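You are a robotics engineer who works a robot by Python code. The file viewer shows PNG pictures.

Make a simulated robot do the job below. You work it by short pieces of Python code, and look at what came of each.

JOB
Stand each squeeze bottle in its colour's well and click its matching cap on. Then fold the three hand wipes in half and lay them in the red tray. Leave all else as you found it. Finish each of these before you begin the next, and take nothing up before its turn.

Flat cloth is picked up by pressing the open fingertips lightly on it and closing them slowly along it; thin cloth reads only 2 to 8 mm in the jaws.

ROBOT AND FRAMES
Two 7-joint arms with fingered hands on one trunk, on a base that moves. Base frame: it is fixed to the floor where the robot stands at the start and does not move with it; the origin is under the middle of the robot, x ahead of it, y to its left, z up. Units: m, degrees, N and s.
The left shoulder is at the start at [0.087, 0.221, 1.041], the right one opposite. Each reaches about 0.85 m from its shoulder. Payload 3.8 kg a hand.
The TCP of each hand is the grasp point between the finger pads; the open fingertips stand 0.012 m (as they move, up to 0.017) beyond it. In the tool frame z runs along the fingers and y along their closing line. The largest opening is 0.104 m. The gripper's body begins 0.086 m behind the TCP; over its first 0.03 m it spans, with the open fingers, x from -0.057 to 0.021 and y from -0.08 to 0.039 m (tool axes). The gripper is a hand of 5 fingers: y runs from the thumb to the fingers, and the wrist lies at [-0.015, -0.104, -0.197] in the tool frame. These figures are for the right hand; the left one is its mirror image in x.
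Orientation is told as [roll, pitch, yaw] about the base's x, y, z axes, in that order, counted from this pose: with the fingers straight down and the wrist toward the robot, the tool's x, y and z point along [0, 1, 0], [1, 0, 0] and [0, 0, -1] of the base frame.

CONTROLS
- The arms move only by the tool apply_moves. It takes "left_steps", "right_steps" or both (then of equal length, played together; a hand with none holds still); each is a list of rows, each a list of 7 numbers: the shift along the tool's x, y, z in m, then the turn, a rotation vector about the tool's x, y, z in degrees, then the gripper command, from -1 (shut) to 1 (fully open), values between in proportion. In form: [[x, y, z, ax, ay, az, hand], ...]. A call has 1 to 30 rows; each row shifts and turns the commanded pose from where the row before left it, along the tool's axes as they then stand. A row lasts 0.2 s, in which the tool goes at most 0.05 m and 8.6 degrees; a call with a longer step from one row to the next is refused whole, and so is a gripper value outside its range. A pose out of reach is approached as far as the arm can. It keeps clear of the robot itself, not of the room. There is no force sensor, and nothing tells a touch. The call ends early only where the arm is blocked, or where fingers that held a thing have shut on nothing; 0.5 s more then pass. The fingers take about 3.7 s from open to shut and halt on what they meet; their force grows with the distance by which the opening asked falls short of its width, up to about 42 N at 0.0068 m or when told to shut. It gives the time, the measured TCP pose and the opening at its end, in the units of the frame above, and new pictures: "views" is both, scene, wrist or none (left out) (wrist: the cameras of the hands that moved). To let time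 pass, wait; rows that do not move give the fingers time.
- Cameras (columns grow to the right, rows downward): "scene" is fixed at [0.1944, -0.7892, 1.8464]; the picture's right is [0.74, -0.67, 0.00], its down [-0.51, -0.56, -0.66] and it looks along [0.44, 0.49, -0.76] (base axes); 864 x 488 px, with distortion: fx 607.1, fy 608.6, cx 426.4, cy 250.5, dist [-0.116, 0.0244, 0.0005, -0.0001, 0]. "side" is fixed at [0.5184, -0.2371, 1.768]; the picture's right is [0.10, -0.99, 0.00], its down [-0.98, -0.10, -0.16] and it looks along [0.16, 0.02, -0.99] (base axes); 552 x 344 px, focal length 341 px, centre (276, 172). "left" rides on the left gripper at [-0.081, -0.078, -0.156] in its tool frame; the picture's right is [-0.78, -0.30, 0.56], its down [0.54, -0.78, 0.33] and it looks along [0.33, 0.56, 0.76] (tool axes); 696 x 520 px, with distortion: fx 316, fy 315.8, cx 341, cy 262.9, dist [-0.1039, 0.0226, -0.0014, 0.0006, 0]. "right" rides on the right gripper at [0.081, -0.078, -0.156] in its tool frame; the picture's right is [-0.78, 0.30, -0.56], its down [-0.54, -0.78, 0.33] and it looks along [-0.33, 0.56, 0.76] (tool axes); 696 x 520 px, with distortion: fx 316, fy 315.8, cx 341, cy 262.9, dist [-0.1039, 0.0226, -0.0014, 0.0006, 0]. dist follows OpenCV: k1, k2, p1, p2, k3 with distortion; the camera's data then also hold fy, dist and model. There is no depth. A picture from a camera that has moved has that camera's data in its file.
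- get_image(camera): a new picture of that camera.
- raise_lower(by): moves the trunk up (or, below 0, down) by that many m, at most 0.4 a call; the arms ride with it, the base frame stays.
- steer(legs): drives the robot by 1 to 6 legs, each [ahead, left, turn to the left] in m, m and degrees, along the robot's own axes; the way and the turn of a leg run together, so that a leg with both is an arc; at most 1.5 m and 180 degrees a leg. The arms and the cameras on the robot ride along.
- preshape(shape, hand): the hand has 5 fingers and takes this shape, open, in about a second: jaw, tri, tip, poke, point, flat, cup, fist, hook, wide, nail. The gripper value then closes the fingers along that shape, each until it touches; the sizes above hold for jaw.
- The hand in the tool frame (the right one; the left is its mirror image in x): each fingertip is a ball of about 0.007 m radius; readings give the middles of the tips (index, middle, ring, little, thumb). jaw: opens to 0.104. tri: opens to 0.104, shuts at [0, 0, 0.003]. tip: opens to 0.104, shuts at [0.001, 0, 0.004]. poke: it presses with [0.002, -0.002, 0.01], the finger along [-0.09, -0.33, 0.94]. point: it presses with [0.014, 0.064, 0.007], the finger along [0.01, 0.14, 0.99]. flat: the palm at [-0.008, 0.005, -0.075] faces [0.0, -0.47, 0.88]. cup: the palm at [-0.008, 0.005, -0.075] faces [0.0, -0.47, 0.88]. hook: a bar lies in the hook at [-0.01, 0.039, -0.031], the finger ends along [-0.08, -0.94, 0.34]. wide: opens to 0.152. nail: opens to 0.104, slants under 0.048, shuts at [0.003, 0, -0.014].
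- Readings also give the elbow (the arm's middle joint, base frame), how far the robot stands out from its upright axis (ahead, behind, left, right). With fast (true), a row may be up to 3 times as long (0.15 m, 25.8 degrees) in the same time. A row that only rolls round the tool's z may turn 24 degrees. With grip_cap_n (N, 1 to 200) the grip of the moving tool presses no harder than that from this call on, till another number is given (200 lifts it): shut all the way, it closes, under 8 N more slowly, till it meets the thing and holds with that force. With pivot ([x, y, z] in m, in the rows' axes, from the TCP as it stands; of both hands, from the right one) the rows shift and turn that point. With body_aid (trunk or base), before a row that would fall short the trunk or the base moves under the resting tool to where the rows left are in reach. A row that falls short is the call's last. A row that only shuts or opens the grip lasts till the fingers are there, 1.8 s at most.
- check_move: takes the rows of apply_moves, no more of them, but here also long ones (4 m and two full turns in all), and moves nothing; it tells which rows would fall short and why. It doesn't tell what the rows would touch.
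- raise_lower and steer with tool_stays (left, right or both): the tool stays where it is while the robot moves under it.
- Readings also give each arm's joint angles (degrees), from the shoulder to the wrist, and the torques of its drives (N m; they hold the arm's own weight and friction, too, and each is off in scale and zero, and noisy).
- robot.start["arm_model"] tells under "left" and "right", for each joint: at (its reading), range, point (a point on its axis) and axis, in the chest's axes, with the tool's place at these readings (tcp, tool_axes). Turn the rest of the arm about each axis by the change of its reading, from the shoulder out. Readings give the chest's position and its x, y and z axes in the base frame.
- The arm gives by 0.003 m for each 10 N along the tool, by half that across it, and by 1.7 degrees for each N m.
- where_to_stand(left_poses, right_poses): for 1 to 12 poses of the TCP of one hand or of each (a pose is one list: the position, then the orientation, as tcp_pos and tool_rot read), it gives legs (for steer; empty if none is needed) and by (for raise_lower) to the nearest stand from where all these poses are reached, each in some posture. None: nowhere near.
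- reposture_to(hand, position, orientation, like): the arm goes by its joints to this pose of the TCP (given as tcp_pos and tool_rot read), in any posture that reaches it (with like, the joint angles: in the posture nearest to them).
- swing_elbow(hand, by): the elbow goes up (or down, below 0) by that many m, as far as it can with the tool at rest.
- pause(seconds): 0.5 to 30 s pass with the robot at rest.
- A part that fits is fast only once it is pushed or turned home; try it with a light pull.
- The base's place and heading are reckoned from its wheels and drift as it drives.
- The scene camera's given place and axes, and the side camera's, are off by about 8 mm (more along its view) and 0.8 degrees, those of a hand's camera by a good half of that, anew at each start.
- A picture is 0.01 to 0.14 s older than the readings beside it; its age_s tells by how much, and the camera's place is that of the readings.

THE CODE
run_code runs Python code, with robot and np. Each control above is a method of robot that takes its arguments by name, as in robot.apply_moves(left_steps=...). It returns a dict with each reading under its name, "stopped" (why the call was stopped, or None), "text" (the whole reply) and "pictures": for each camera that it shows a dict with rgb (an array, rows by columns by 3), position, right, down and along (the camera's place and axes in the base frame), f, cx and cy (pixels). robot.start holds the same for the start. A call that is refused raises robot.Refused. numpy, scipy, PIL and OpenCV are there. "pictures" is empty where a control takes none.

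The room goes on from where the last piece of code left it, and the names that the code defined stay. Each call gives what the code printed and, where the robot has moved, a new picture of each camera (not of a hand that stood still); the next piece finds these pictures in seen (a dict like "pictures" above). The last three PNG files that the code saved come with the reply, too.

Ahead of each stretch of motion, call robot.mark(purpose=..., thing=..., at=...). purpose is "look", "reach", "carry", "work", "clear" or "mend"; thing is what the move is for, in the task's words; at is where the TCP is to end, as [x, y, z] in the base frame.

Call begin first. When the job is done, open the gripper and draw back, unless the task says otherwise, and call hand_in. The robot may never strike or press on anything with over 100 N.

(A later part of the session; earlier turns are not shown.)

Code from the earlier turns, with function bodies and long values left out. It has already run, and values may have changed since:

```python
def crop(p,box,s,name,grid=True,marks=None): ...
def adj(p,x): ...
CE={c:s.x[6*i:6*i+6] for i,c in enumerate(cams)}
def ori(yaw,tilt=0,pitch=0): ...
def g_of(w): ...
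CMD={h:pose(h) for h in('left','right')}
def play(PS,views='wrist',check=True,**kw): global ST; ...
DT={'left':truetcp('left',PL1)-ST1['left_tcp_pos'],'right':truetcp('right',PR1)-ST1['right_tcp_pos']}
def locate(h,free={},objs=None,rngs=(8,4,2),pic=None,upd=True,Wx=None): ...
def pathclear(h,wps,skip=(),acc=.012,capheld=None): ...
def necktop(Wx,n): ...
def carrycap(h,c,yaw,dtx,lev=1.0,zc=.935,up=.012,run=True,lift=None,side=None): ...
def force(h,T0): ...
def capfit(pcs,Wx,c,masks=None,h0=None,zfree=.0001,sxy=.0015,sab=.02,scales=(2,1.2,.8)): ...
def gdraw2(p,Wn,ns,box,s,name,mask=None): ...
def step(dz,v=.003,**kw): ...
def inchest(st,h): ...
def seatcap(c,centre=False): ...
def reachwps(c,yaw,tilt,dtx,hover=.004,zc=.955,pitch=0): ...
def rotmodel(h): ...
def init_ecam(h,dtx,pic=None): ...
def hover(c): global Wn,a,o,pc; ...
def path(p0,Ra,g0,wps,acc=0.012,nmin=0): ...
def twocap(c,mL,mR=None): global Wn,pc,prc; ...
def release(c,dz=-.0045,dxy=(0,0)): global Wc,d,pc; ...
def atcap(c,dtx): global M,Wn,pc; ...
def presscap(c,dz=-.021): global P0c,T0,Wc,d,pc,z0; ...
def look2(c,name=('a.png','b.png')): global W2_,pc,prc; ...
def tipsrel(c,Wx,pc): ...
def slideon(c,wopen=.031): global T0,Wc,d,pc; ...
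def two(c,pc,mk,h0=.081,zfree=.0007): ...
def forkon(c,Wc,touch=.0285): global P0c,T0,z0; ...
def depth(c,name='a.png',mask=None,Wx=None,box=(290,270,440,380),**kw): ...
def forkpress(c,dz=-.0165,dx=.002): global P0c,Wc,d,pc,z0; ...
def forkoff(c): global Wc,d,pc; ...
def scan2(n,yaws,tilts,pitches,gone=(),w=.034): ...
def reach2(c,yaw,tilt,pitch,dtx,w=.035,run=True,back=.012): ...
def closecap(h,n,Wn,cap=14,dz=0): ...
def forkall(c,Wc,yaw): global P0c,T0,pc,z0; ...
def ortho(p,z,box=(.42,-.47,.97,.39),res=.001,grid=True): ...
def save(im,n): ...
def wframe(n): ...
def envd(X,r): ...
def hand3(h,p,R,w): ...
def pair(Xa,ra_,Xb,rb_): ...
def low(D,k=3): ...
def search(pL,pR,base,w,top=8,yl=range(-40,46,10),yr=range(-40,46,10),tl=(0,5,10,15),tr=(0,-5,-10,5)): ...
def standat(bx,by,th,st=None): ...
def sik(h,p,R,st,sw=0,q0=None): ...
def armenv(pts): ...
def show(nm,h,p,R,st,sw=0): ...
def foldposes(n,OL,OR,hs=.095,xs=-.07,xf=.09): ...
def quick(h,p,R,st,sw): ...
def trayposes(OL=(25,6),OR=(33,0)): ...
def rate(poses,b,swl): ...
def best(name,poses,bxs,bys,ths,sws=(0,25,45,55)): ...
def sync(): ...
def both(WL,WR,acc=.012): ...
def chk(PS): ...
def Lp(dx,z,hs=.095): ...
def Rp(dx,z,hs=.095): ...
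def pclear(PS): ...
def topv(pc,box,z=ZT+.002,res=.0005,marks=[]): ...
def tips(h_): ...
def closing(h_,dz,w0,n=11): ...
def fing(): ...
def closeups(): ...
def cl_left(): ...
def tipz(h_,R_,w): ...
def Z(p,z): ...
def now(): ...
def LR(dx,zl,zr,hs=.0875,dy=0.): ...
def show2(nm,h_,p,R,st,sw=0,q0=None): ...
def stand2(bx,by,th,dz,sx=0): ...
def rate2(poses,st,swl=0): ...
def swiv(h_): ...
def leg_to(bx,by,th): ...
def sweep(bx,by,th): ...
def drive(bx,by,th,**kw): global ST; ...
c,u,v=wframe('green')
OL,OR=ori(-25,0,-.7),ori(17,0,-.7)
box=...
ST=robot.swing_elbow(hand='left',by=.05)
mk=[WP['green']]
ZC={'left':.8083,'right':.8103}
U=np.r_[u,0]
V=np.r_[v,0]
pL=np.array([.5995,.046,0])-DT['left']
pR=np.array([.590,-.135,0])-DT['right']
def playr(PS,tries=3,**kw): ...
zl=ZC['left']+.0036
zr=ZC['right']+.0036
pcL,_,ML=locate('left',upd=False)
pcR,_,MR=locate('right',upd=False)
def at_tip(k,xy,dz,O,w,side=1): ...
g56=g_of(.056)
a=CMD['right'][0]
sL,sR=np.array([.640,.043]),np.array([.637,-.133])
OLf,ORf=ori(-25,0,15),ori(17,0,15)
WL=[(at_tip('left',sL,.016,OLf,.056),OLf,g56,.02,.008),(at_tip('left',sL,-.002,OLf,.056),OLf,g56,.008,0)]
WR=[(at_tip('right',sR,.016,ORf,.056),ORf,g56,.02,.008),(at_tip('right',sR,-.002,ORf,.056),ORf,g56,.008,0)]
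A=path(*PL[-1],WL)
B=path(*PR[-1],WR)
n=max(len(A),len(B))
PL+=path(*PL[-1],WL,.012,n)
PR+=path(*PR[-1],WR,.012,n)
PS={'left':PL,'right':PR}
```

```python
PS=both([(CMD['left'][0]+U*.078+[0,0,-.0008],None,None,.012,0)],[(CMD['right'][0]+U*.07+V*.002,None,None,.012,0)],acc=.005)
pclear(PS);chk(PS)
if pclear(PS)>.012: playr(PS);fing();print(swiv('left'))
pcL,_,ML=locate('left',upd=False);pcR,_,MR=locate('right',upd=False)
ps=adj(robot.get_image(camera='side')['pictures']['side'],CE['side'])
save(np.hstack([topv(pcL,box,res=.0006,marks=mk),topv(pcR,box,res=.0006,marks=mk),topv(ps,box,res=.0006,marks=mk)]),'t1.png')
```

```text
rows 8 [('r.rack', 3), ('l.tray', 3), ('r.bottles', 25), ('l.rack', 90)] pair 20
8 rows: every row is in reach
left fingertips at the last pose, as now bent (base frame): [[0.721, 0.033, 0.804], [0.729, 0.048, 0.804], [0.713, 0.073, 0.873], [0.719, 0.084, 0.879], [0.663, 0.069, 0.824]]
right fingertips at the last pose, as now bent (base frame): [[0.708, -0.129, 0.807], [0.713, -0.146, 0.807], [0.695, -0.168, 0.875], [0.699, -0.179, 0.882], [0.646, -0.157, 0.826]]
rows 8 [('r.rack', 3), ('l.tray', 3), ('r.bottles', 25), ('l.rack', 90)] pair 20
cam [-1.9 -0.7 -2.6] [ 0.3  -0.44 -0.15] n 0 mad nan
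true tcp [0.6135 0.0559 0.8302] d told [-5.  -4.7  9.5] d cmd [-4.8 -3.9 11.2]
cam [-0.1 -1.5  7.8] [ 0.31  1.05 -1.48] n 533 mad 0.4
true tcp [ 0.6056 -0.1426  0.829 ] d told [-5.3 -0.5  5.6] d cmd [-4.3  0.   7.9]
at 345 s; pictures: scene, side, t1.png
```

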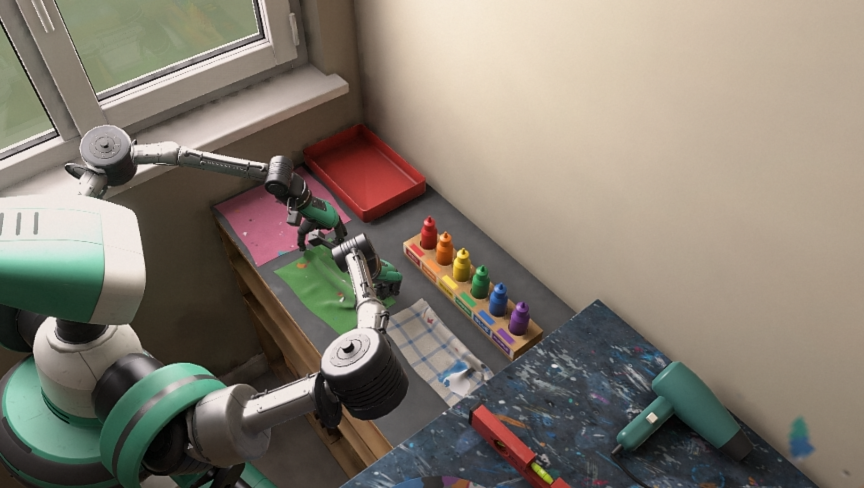

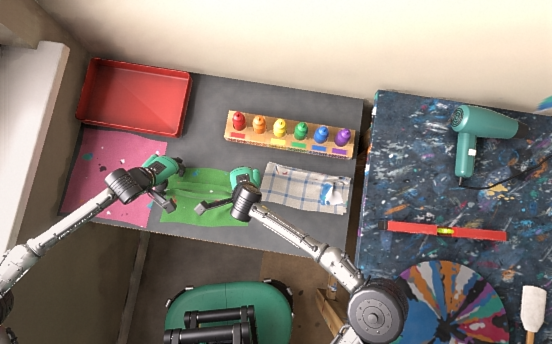

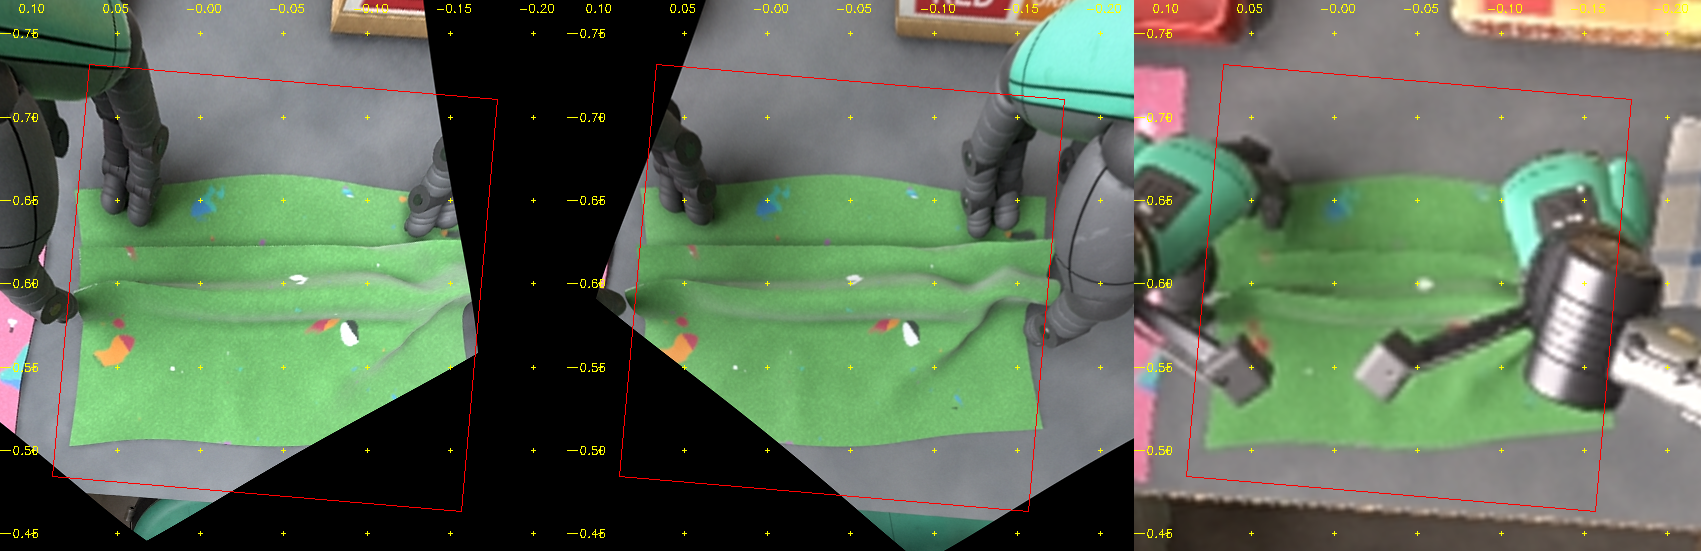

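```python
PS=both([(CMD['left'][0]+U*.068+[0,0,-.0008],None,None,.012,0)],[(CMD['right'][0]+U*.061+V*.001,None,None,.012,0)],acc=.005)
if pclear(PS)>.010: playr(PS);fing();print(swiv('left'))
def tv3(res=.0006,upd=False,marks=None):
    global pcL,pcR,ps
    pcL,_,ML=locate('left',upd=upd);pcR,_,MR=locate('right',upd=upd);m_=mk if marks is None else marks
    ps=adj(robot.get_image(camera='side')['pictures']['side'],CE['side'])
    save(np.hstack([topv(q_,box,res=res,marks=m_) for q_ in(pcL,pcR,ps)]),'t1.png')
tv3()
```

```text
rows 8 [('l.tray', 6), ('r.rack', 12), ('r.bottles', 34), ('l.rack', 94)] pair 21
cam [-1.9 -0.7 -2.6] [ 0.3  -0.44 -0.15] n 0 mad nan
true tcp [0.6135 0.0559 0.8302] d told [-5.  -4.7  9.5] d cmd [-4.8 -3.9 11.2]
cam [-0.1 -1.5  7.8] [ 0.31  1.05 -1.48] n 533 mad 0.4
true tcp [ 0.6056 -0.1426  0.829 ] d told [-5.3 -0.5  5.6] d cmd [-4.3  0.   7.9]
at 345 s; pictures: t1.png
```

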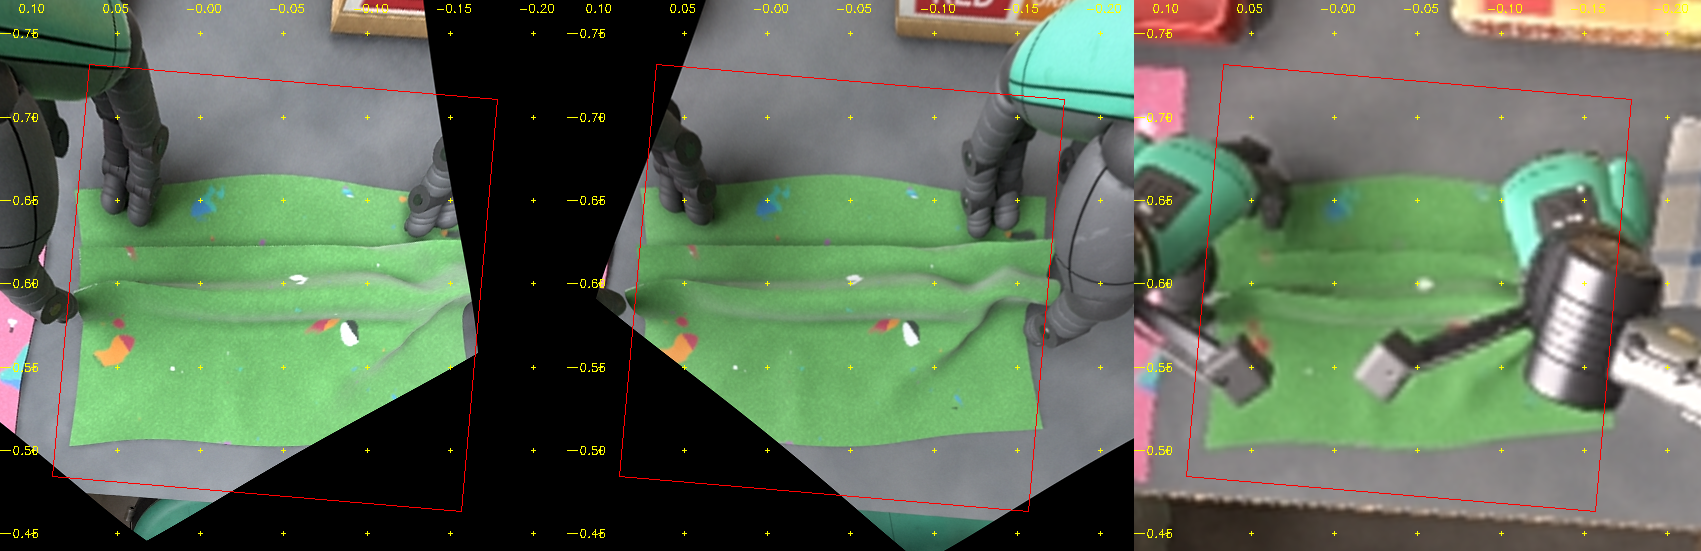

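```python
PS=both([(CMD['left'][0]+U*.061+[0,0,-.0008],None,None,.012,0)],[(CMD['right'][0]+U*.061+V*.001,None,None,.012,0)],acc=.005)
if pclear(PS)>.008: playr(PS);fing();print(swiv('left'));tv3()
```

```text
rows 7 [('l.tray', 9), ('r.rack', 12), ('r.bottles', 34), ('l.rack', 96)] pair 21
left tcp [0.6766, 0.0548, 0.8202] [0.0, 15.0, -25.0] w 0.0555 elbow [0.356, 0.229, 1.0929] q [118.4, 14.1, -114.4, 61.7, 108.1, -56.6, 8.1] lag [-2.4  0.1  2. ] chest [0.0801, -0.0844, 1.0527] t 347.1
right tcp [0.6684, -0.1462, 0.8248] [0.3, 14.7, 17.3] w 0.0559 elbow [0.4211, -0.4201, 1.1289] q [-49.1, 141.6, 54.5, 90.2, 95.6, -54.2, 43.0] lag [-2.4  0.6  3.8] chest [0.0801, -0.0844, 1.0527] t 347.1
left F 0.0 w 0.0555 [[-0.0089, 0.0353, 0.0039], [0.0085, 0.0351, 0.0041], [0.0007, -0.036, 0.0028]]
right F -1.6 w 0.0559 [[0.0097, 0.0335, 0.0042], [-0.0088, 0.0347, 0.0042], [-0.0006, -0.0356, 0.0029]]
(24.4, [('sill', 65), ('lwall', 111)])
cam [-4.3 -0.7 -3.3] [ 0.36 -0.5  -0.27] n 15 mad 0.15
true tcp [0.6694 0.0507 0.8293] d told [-7.2 -4.1  9.1] d cmd [-9.6 -4.  11. ]
cam [-0.5 -2.5  6. ] [ 0.02  1.27 -1.52] n 361 mad 0.42
true tcp [ 0.6622 -0.1482  0.8286] d told [-6.2 -2.   3.8] d cmd [-8.5 -1.4  7.6]
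at 347 s; pictures: scene, right, left, side, t1.png
```

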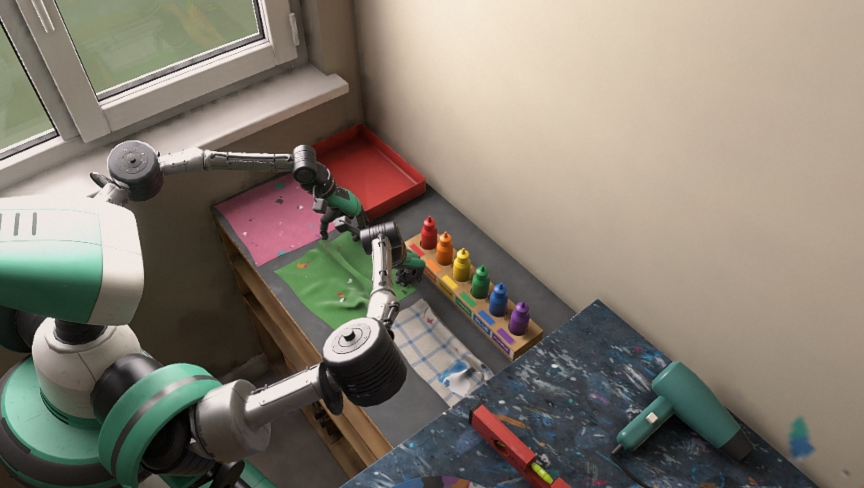

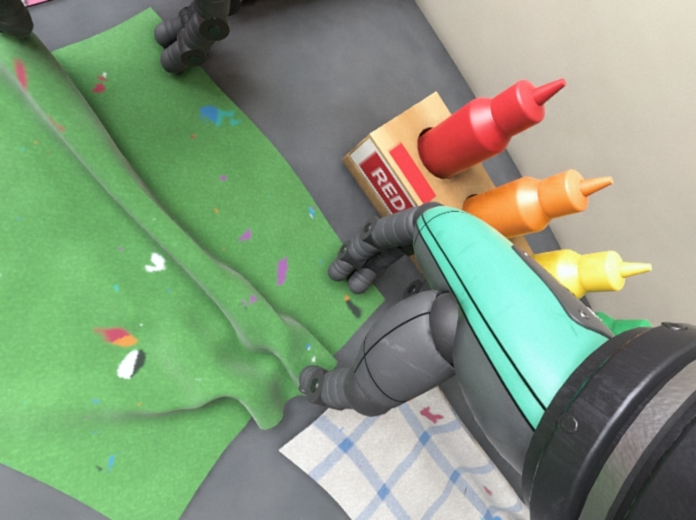

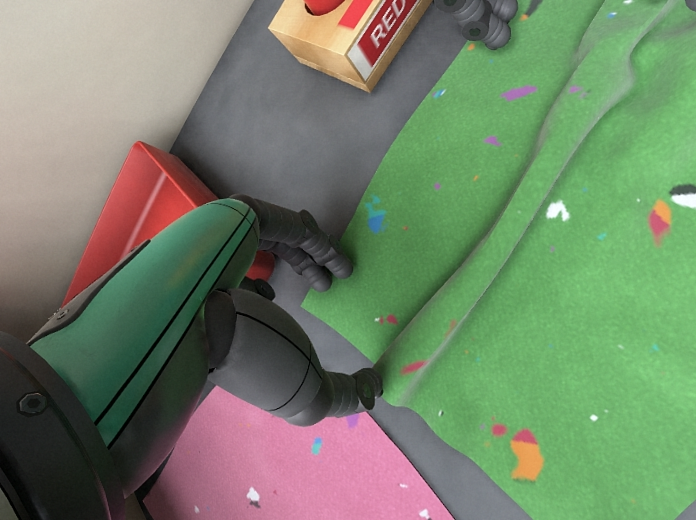

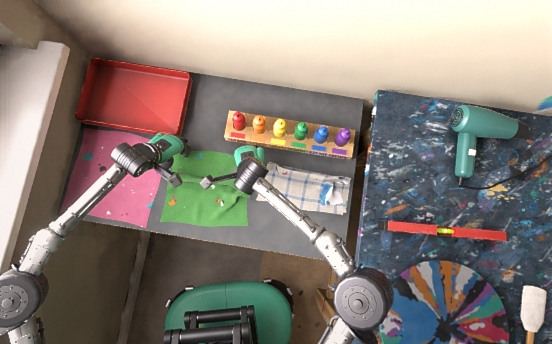

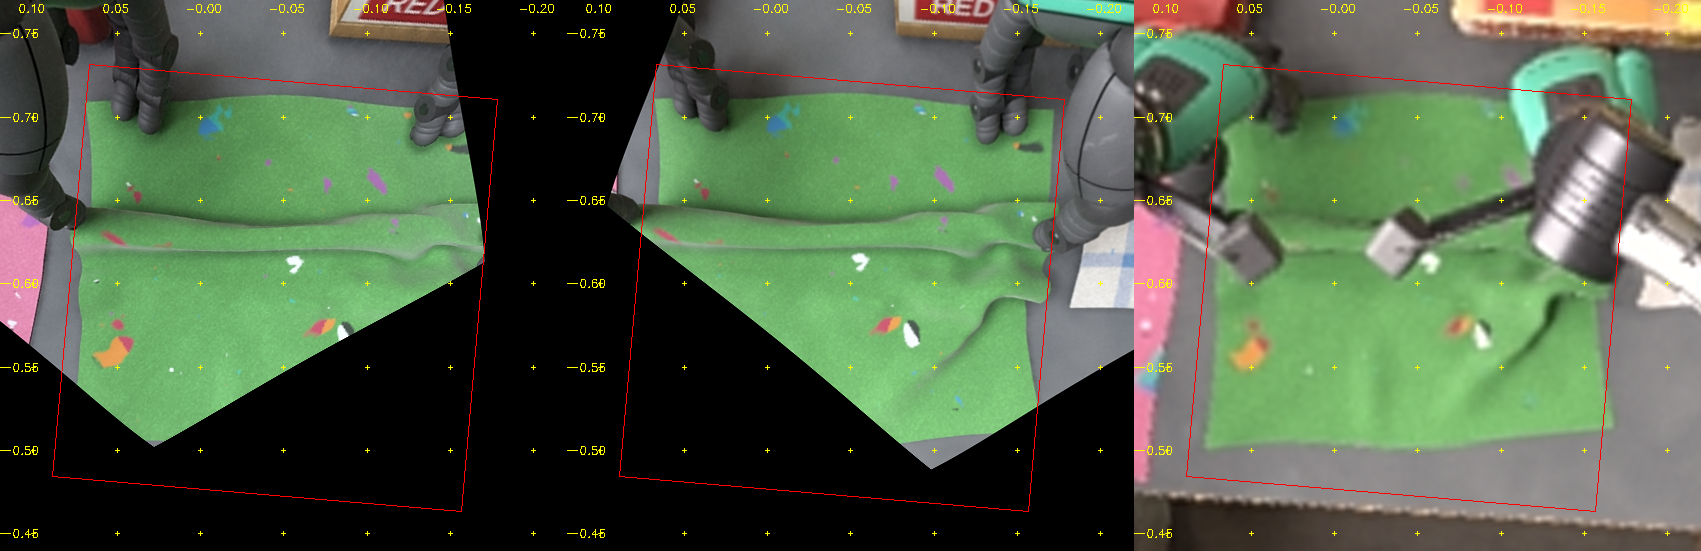

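```python
OLt,ORt=ori(-25,0,-6),ori(17,0,-6)
sL,sR=np.array([.524,.054]),np.array([.533,-.14]);eL,eR=sL-u*.041,sR-u*.052-v*.002
robot.mark(purpose='mend',thing='green hand wipe',at=[float(x) for x in at_tip('left',eL,0,OLt,.056,-1)])
def app(k,s,O,w,side,up=.028,press=-.0025):
    return [(CMD[k][0]+[0,0,up*.8],None,None,.015,.012),(at_tip(k,s,up,O,w,side),O,g_of(w),.03,.015),(at_tip(k,s,press,O,w,side),O,g_of(w),.009,0)]
PS=both(app('left',sL,OLt,.056,-1),app('right',sR,ORt,.056,-1))
for k,e_,O in(('left',eL,OLt),('right',eR,ORt)):
    PS[k]+=path(*PS[k][-1],[(at_tip(k,e_,-.0025,O,.056,-1),None,None,.012,0)],.005,7)
show2('end','left',PS['left'][-1][0],OLt,ST,23,np.array(ST['left_joint angles']))
if pclear(PS)>.008:
    chk(PS);playr(PS);fing();print(swiv('left'));tv3()
```

```text
end          l sw 23 [ 133   47 -127  126   55  -37   63] err 0.0 d 0.34 lim 18 elbow [0.24 0.36 1.12] [('lwall', 19)]
rows 18 [('l.tray', 9), ('r.rack', 12), ('r.bottles', 34), ('l.rack', 97)] pair 21
18 rows: every row is in reach
left fingertips at the last pose, as now bent (base frame): [[0.551, 0.024, 0.812], [0.558, 0.04, 0.812], [0.522, 0.075, 0.867], [0.525, 0.086, 0.873], [0.49, 0.062, 0.806]]
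right fingertips at the last pose, as now bent (base frame): [[0.548, -0.109, 0.814], [0.555, -0.126, 0.814], [0.514, -0.155, 0.868], [0.515, -0.166, 0.875], [0.484, -0.138, 0.807]]
left tcp [0.525, 0.0459, 0.8159] [0.2, -5.8, -25.1] w 0.0562 elbow [0.2519, 0.36, 1.118] q [130.4, 45.9, -123.0, 124.5, 56.5, -39.6, 61.1] lag [2.6 0.  3.5] chest [0.0832, -0.0846, 1.0522] t 351.2
right tcp [0.5204, -0.1275, 0.8166] [0.1, -5.8, 17.2] w 0.0573 elbow [0.377, -0.4841, 1.1349] q [-39.6, 127.7, 46.8, 139.2, 45.1, -59.7, 95.3] lag [2.1 0.  2.2] chest [0.0832, -0.0846, 1.0522] t 351.2
left F -11.9 w 0.0562 [[-0.0089, 0.0353, 0.0039], [0.0085, 0.0351, 0.0041], [0.0005, -0.0351, 0.003]]
right F -12.1 w 0.0573 [[0.0091, 0.0349, 0.0056], [-0.0088, 0.0347, 0.0042], [0.0009, -0.036, 0.0029]]
(21.3, [('lwall', 21), ('sill', 37)])
cam [ 0.5 -0.1 -1.7] [ 0.02 -0.31 -0.13] n 144 mad 0.19
true tcp [0.5184 0.0429 0.8246] d told [-6.6 -3.   8.7] d cmd [-4.  -3.  12.2]
cam [-0.8 -1.7 10.2] [ 0.81  0.46 -1.02] n 507 mad 0.31
true tcp [ 0.5171 -0.1273  0.8241] d told [-3.3  0.2  7.5] d cmd [-1.2  0.2  9.7]
at 351 s; pictures: scene, right, left, side, t1.png
```

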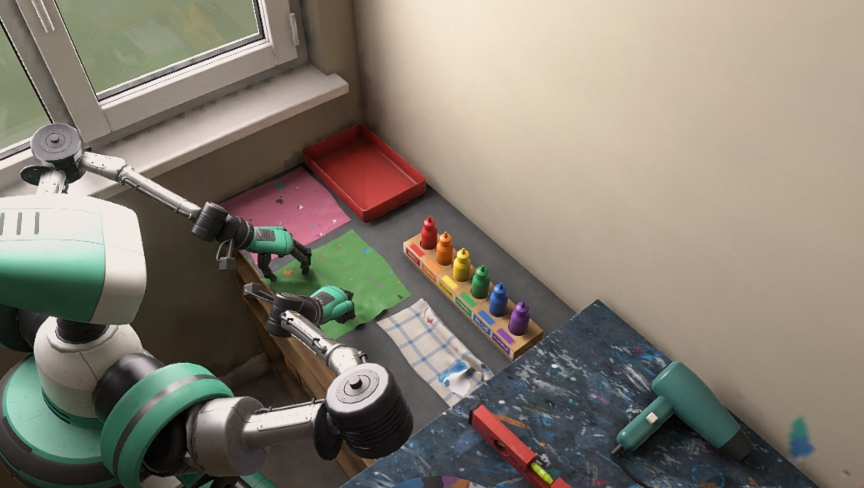

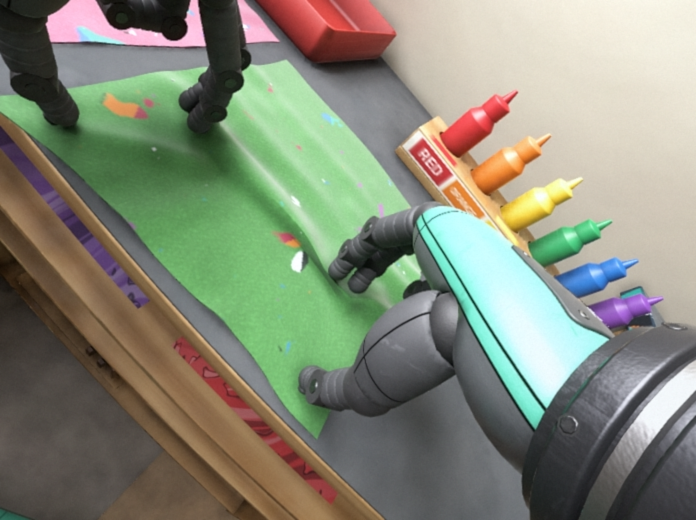

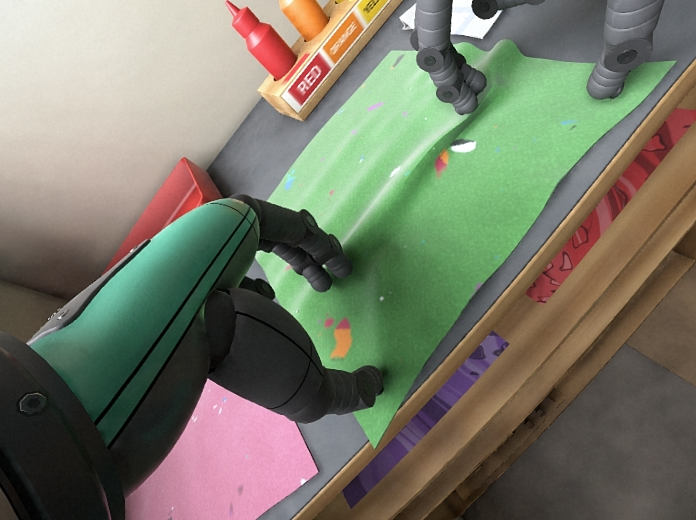

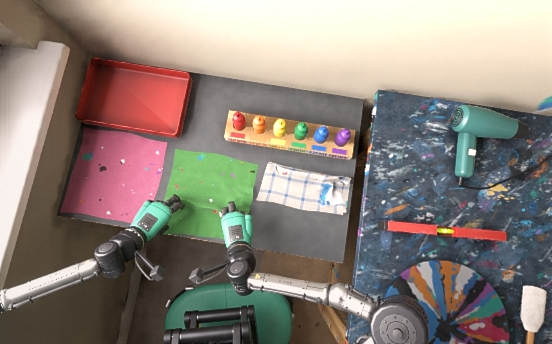

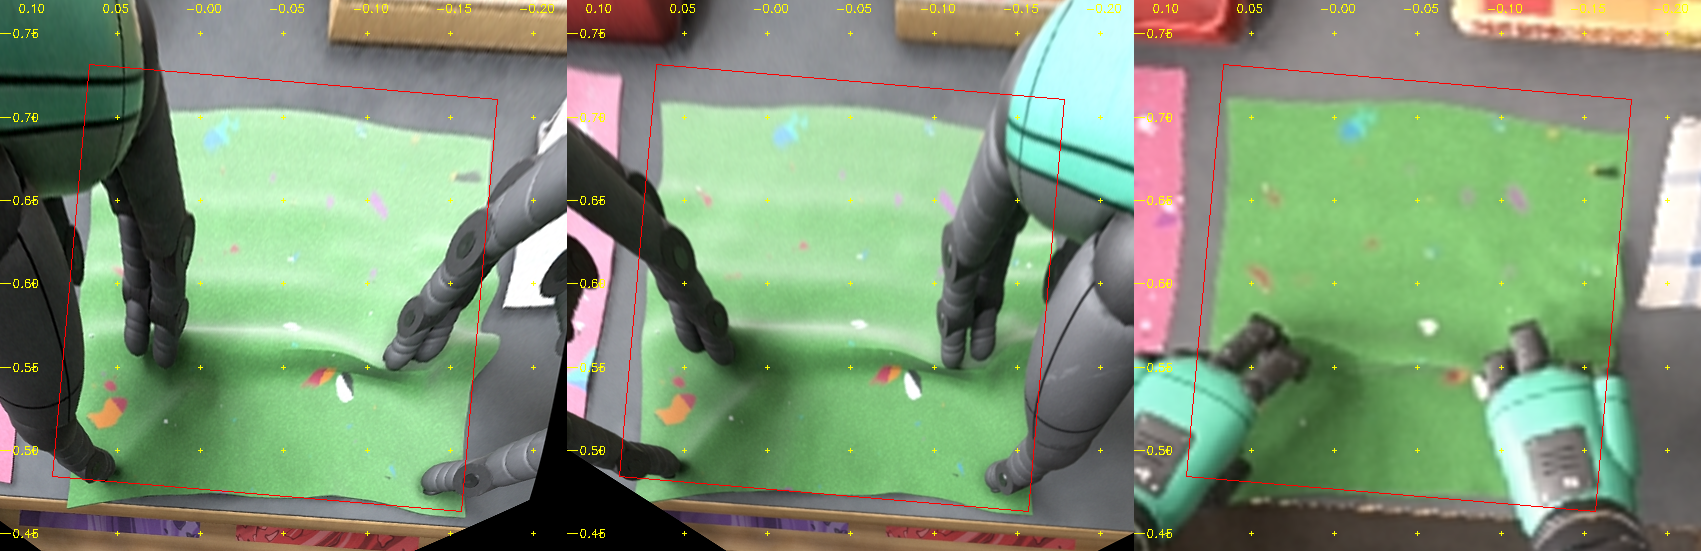

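```python
w_=.044;OLt,ORt=ori(-25,0,-7),ori(17,0,-7)
sL,sR=np.array([.571,.053]),np.array([.562,-.141]);eL,eR=sL+u*.024,sR+u*.024
robot.mark(purpose='work',thing='green hand wipe',at=[float(x) for x in at_tip('left',eL,0,OLt,w_,-1)])
PS=both(app('left',sL,OLt,w_,-1,.018,-.002),app('right',sR,ORt,w_,-1,.02,-.002))
for k,e_,O in(('left',eL,OLt),('right',eR,ORt)):
    PS[k]+=path(*PS[k][-1],[(at_tip(k,e_,-.002,O,w_,-1),None,None,.008,0)],.004,5)
if pclear(PS)>.008:
    playr(PS);fing();print(swiv('left'));tv3();closeups()
```

```text
rows 13 [('l.tray', 68), ('r.rack', 78), ('r.bottles', 102), ('l.rack', 125)] pair 35
left tcp [0.6263, 0.0417, 0.8156] [0.0, -6.6, -25.0] w 0.044 elbow [0.3021, 0.3131, 1.115] q [126.0, 32.9, -121.8, 100.3, 71.5, -31.4, 46.5] lag [-2.4 -0.3  2.8] chest [0.0809, -0.0845, 1.0522] t 354.3
right tcp [0.6146, -0.1339, 0.8175] [0.2, -6.5, 17.2] w 0.0437 elbow [0.389, -0.469, 1.1351] q [-41.8, 131.3, 46.1, 121.0, 50.5, -47.7, 84.8] lag [-2.8  0.8  2.7] chest [0.0809, -0.0845, 1.0522] t 354.3
left F -1.9 w 0.044 [[-0.0088, 0.0292, 0.0039], [0.0089, 0.0286, 0.0038], [-0.0001, -0.0304, 0.0024]]
right F -4.2 w 0.0437 [[0.0077, 0.0288, 0.0038], [-0.0081, 0.0286, 0.0044], [-0.0007, -0.0286, 0.0032]]
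(25.7, [('sill', 38), ('lwall', 63)])
cam [ 0.1 -1.2 -2.1] [ 0.02 -0.27 -0.1 ] n 144 mad 0.17
true tcp [0.6189 0.0377 0.8238] d told [-7.4 -4.   8.2] d cmd [-9.7 -4.3 11. ]
cam [-1.3 -0.9  9. ] [ 0.69  0.65 -1.35] n 355 mad 0.36
true tcp [ 0.6103 -0.1338  0.8233] d told [-4.3  0.1  5.8] d cmd [-7.1  0.9  8.5]
at 355 s; pictures: scene, right, left, side, t1.png, c1.png
```

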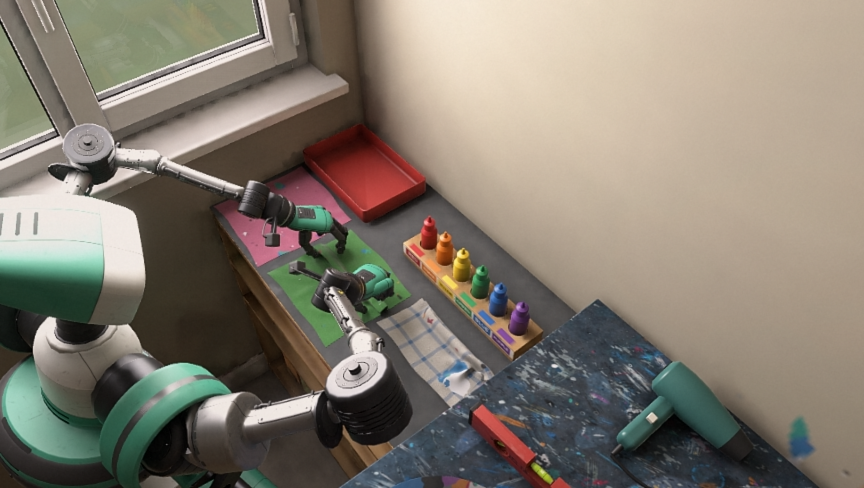

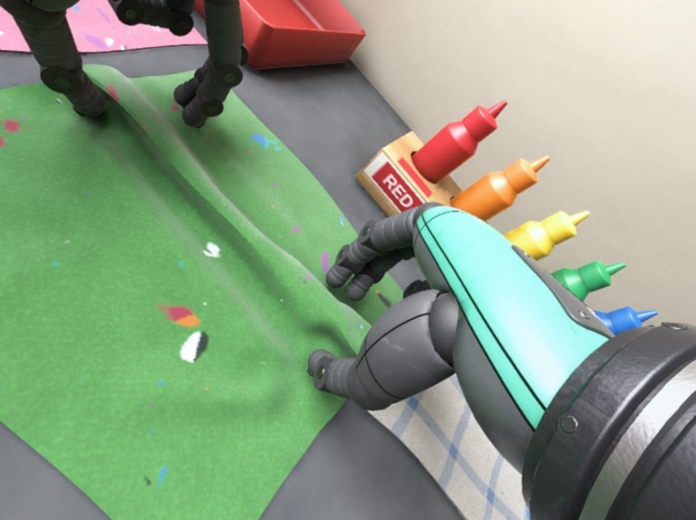

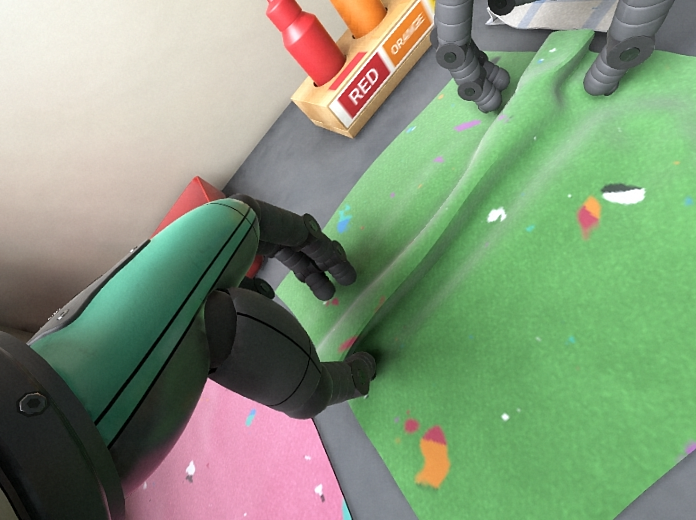

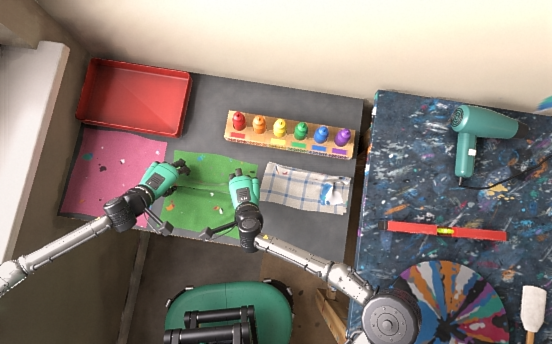

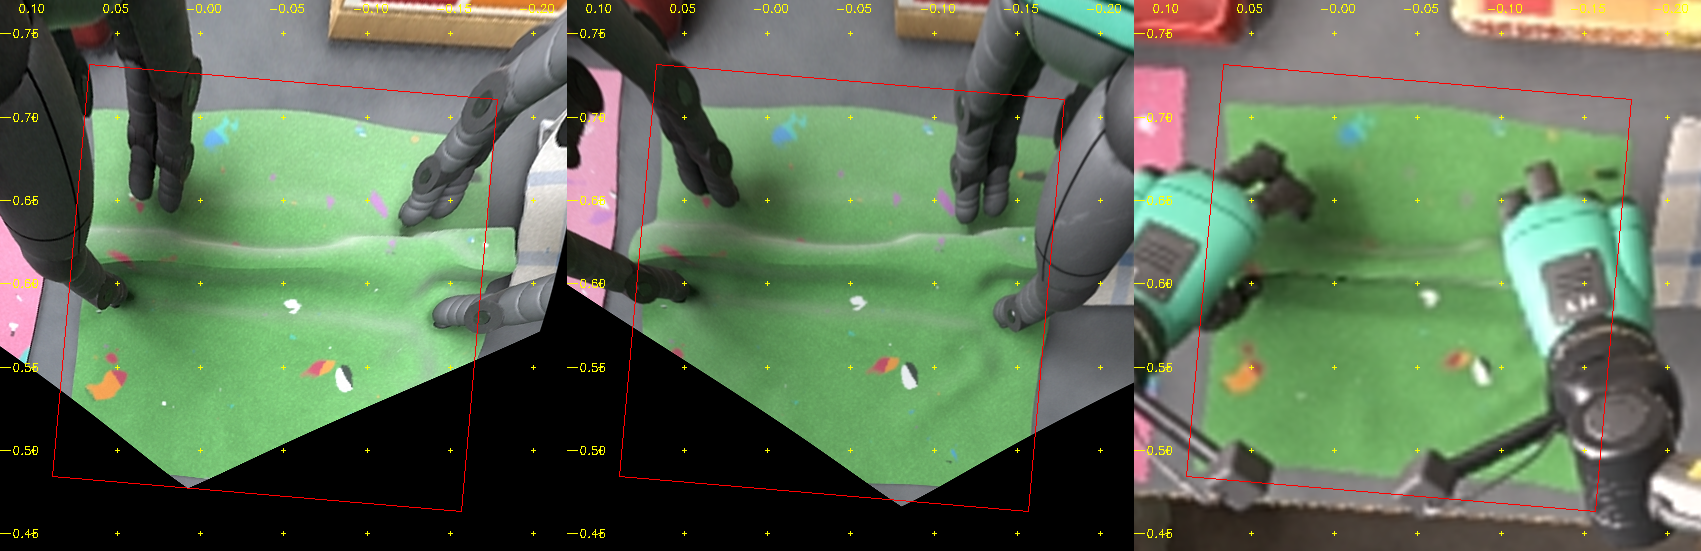

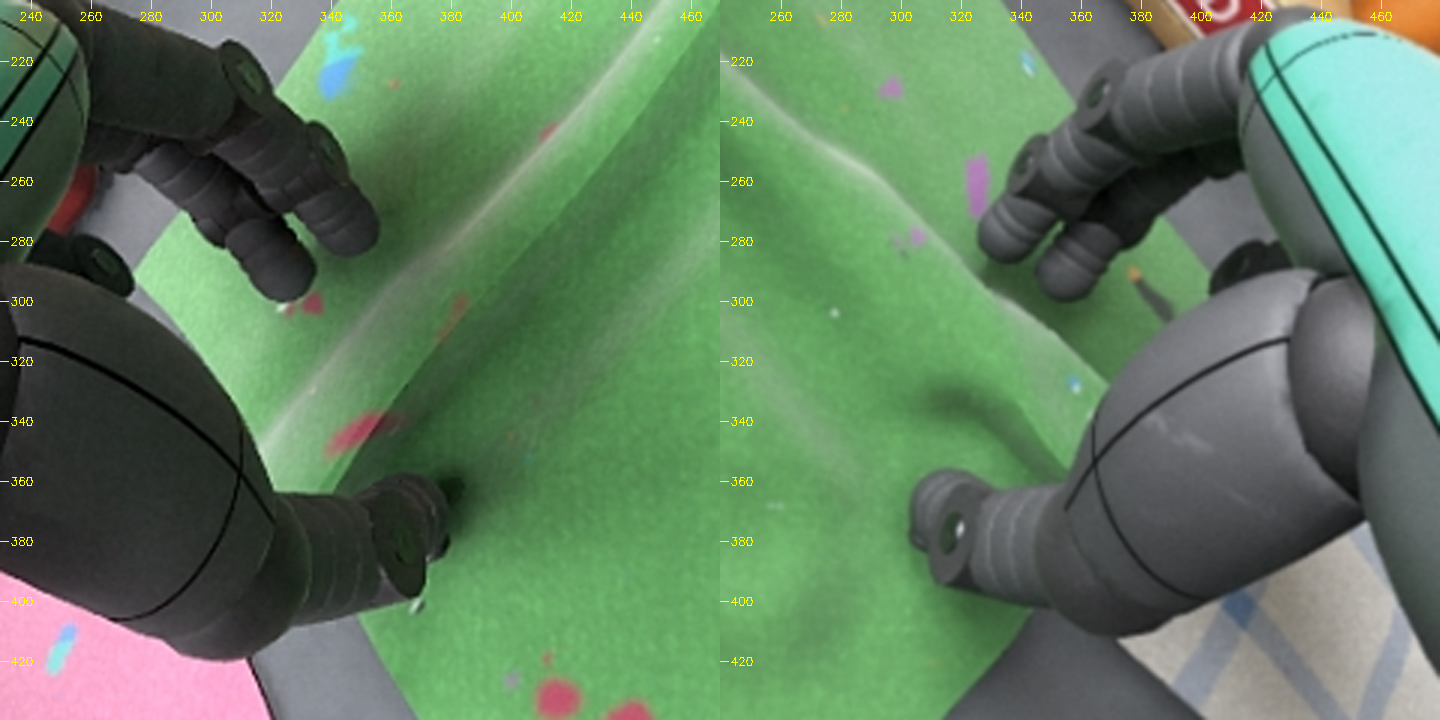

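```python
OLc,ORc=ori(-25,0,-2.6),ori(17,0,-2.6)
PS={}
for k,e_,O in(('left',eL,OLc),('right',eR,ORc)):
    p_=at_tip(k,e_,-.0015,O,w_,-1)
    PS[k]=[(p_,O,g_of(w_))]*2+[(p_+[0,0,.00002*(i%2)],O,-1.) for i in range(1,10)]
playr(PS,tries=1);fing();now();closeups()
```

```text
left tcp [0.6284, 0.0417, 0.8117] [0.0, -2.4, -25.1] w 0.0 elbow [0.31, 0.3028, 1.1181] q [126.1, 30.4, -121.6, 96.7, 80.3, -34.1, 39.6] lag [-0.6 -0.1  0.6] chest [0.0822, -0.0845, 1.0522] t 359.3
right tcp [0.6176, -0.1339, 0.8146] [0.0, -2.6, 16.9] w 0.0 elbow [0.3931, -0.4599, 1.141] q [-41.3, 133.5, 46.1, 117.9, 58.4, -47.1, 79.9] lag [-0.2  0.7  1.5] chest [0.0822, -0.0845, 1.0522] t 359.3
left F -1.1 w 0.0 [[-0.0075, -0.0024, 0.0033], [0.0101, -0.0063, 0.0015], [-0.0015, -0.0121, 0.0017]]
right F -3.3 w 0.0 [[0.0077, -0.0034, 0.0017], [-0.0091, -0.0055, 0.0018], [0.0018, -0.0123, 0.0012]]
left [[-7.0, -2.0, 4.0], [11.0, -6.0, 2.0], [0.0, -12.0, 3.0]]
right [[8.0, -3.0, 2.0], [-9.0, -5.0, 3.0], [1.0, -13.0, 2.0]]
at 359 s; pictures: scene, right, left, side, c1.png
```

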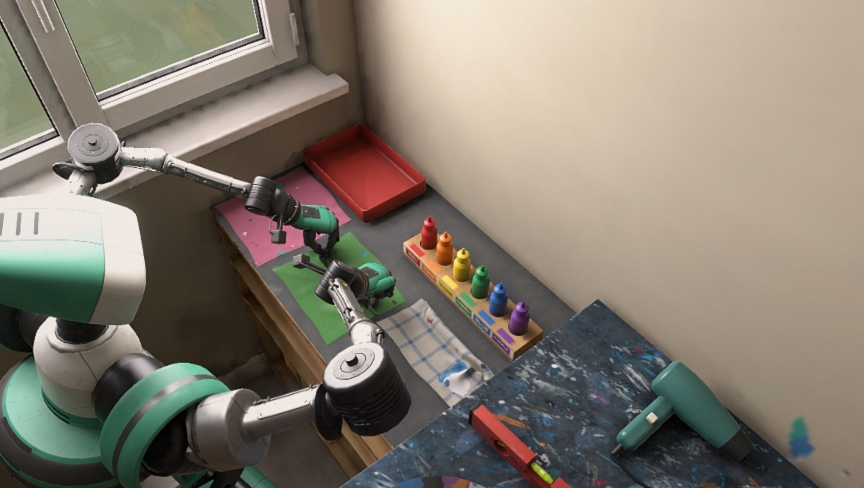

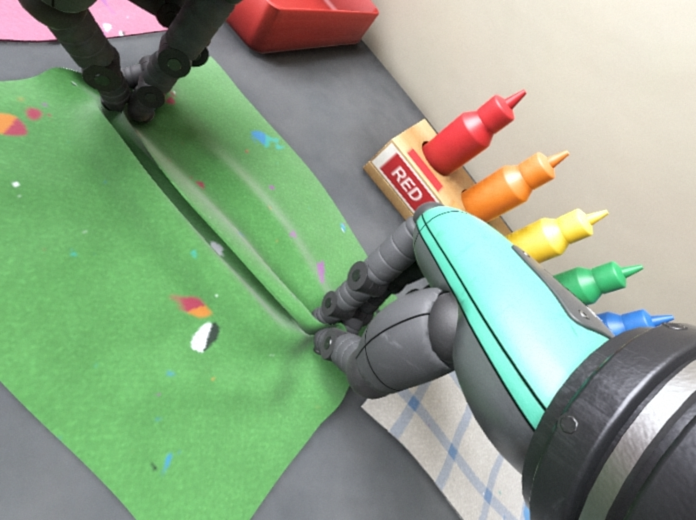

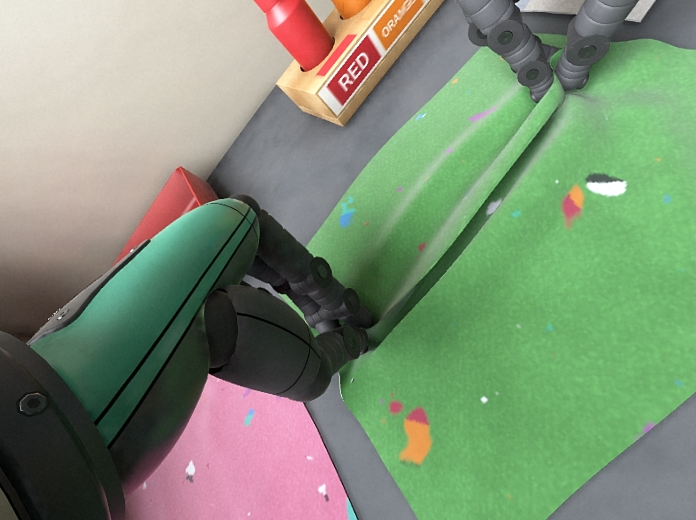

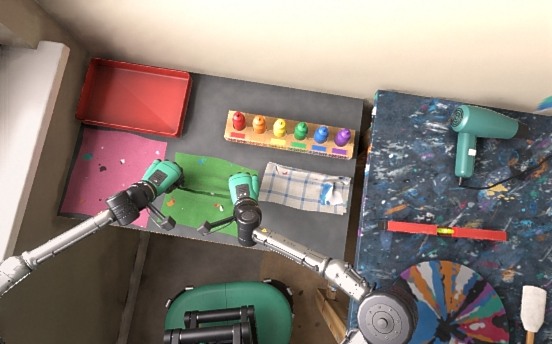

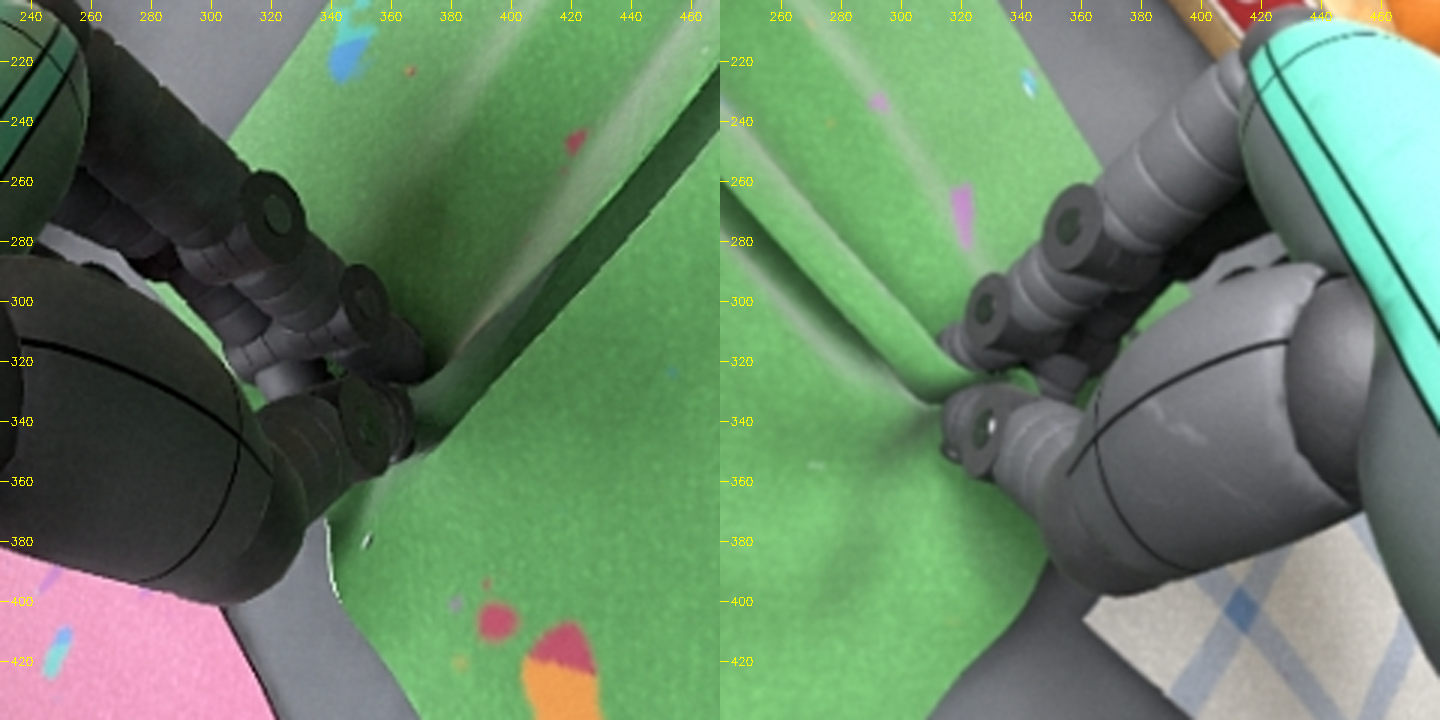

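```python
PS=both([(CMD['left'][0]+np.r_[-u*.01,.04],OL,None,.014,.015),(Z(CMD['left'][0]-U*.06,.94-DT['left'][2]),OL,None,.02,0)],
        [(CMD['right'][0]+np.r_[-u*.01,.04],OR,None,.014,.015),(Z(CMD['right'][0]-U*.06+V*.001,.94-DT['right'][2]),OR,None,.02,0)],acc=.007)
show2('top','left',PS['left'][-1][0],OL,ST,22,np.array(ST['left_joint angles']))
if pclear(PS)>.01: play(PS);fing();print(swiv('left'))
crop(robot.get_image(camera='scene')['pictures']['scene'],(230,170,420,340),5,'c1.png');
```

```text
top          l sw 22 [ 140   42 -115  110   93  -48   35] err 0.0 d 0.40 lim 29 elbow [0.25 0.34 1.16] [('lwall', 41)]
rows 10 [('l.tray', 73), ('r.rack', 83), ('r.bottles', 108), ('l.rack', 130)] pair 27
left tcp [0.5702, 0.0471, 0.9305] [0.0, -0.7, -25.0] w 0.0 elbow [0.2571, 0.3311, 1.1691] q [140.6, 39.1, -115.6, 108.6, 93.6, -47.8, 35.1] lag [ 0.9  0.2 -0.5] chest [0.083, -0.0845, 1.0522] t 361.8
right tcp [0.5586, -0.1286, 0.9347] [0.0, -0.4, 17.1] w 0.0 elbow [0.348, -0.485, 1.1821] q [-24.8, 128.6, 53.8, 126.2, 81.5, -60.1, 69.3] lag [ 0.5 -0.1  0.2] chest [0.083, -0.0845, 1.0522] t 361.8
left F -1.5 w 0.0 [[-0.0075, -0.0024, 0.0033], [0.0101, -0.0063, 0.0015], [-0.0014, -0.011, 0.0012]]
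right F -1.3 w 0.0 [[0.0086, -0.0025, 0.0033], [-0.0091, -0.0055, 0.0018], [0.001, -0.0122, 0.001]]
(23.7, [('lwall', 49), ('sill', 88)])
at 363 s; pictures: scene, right, left, side, c1.png
```

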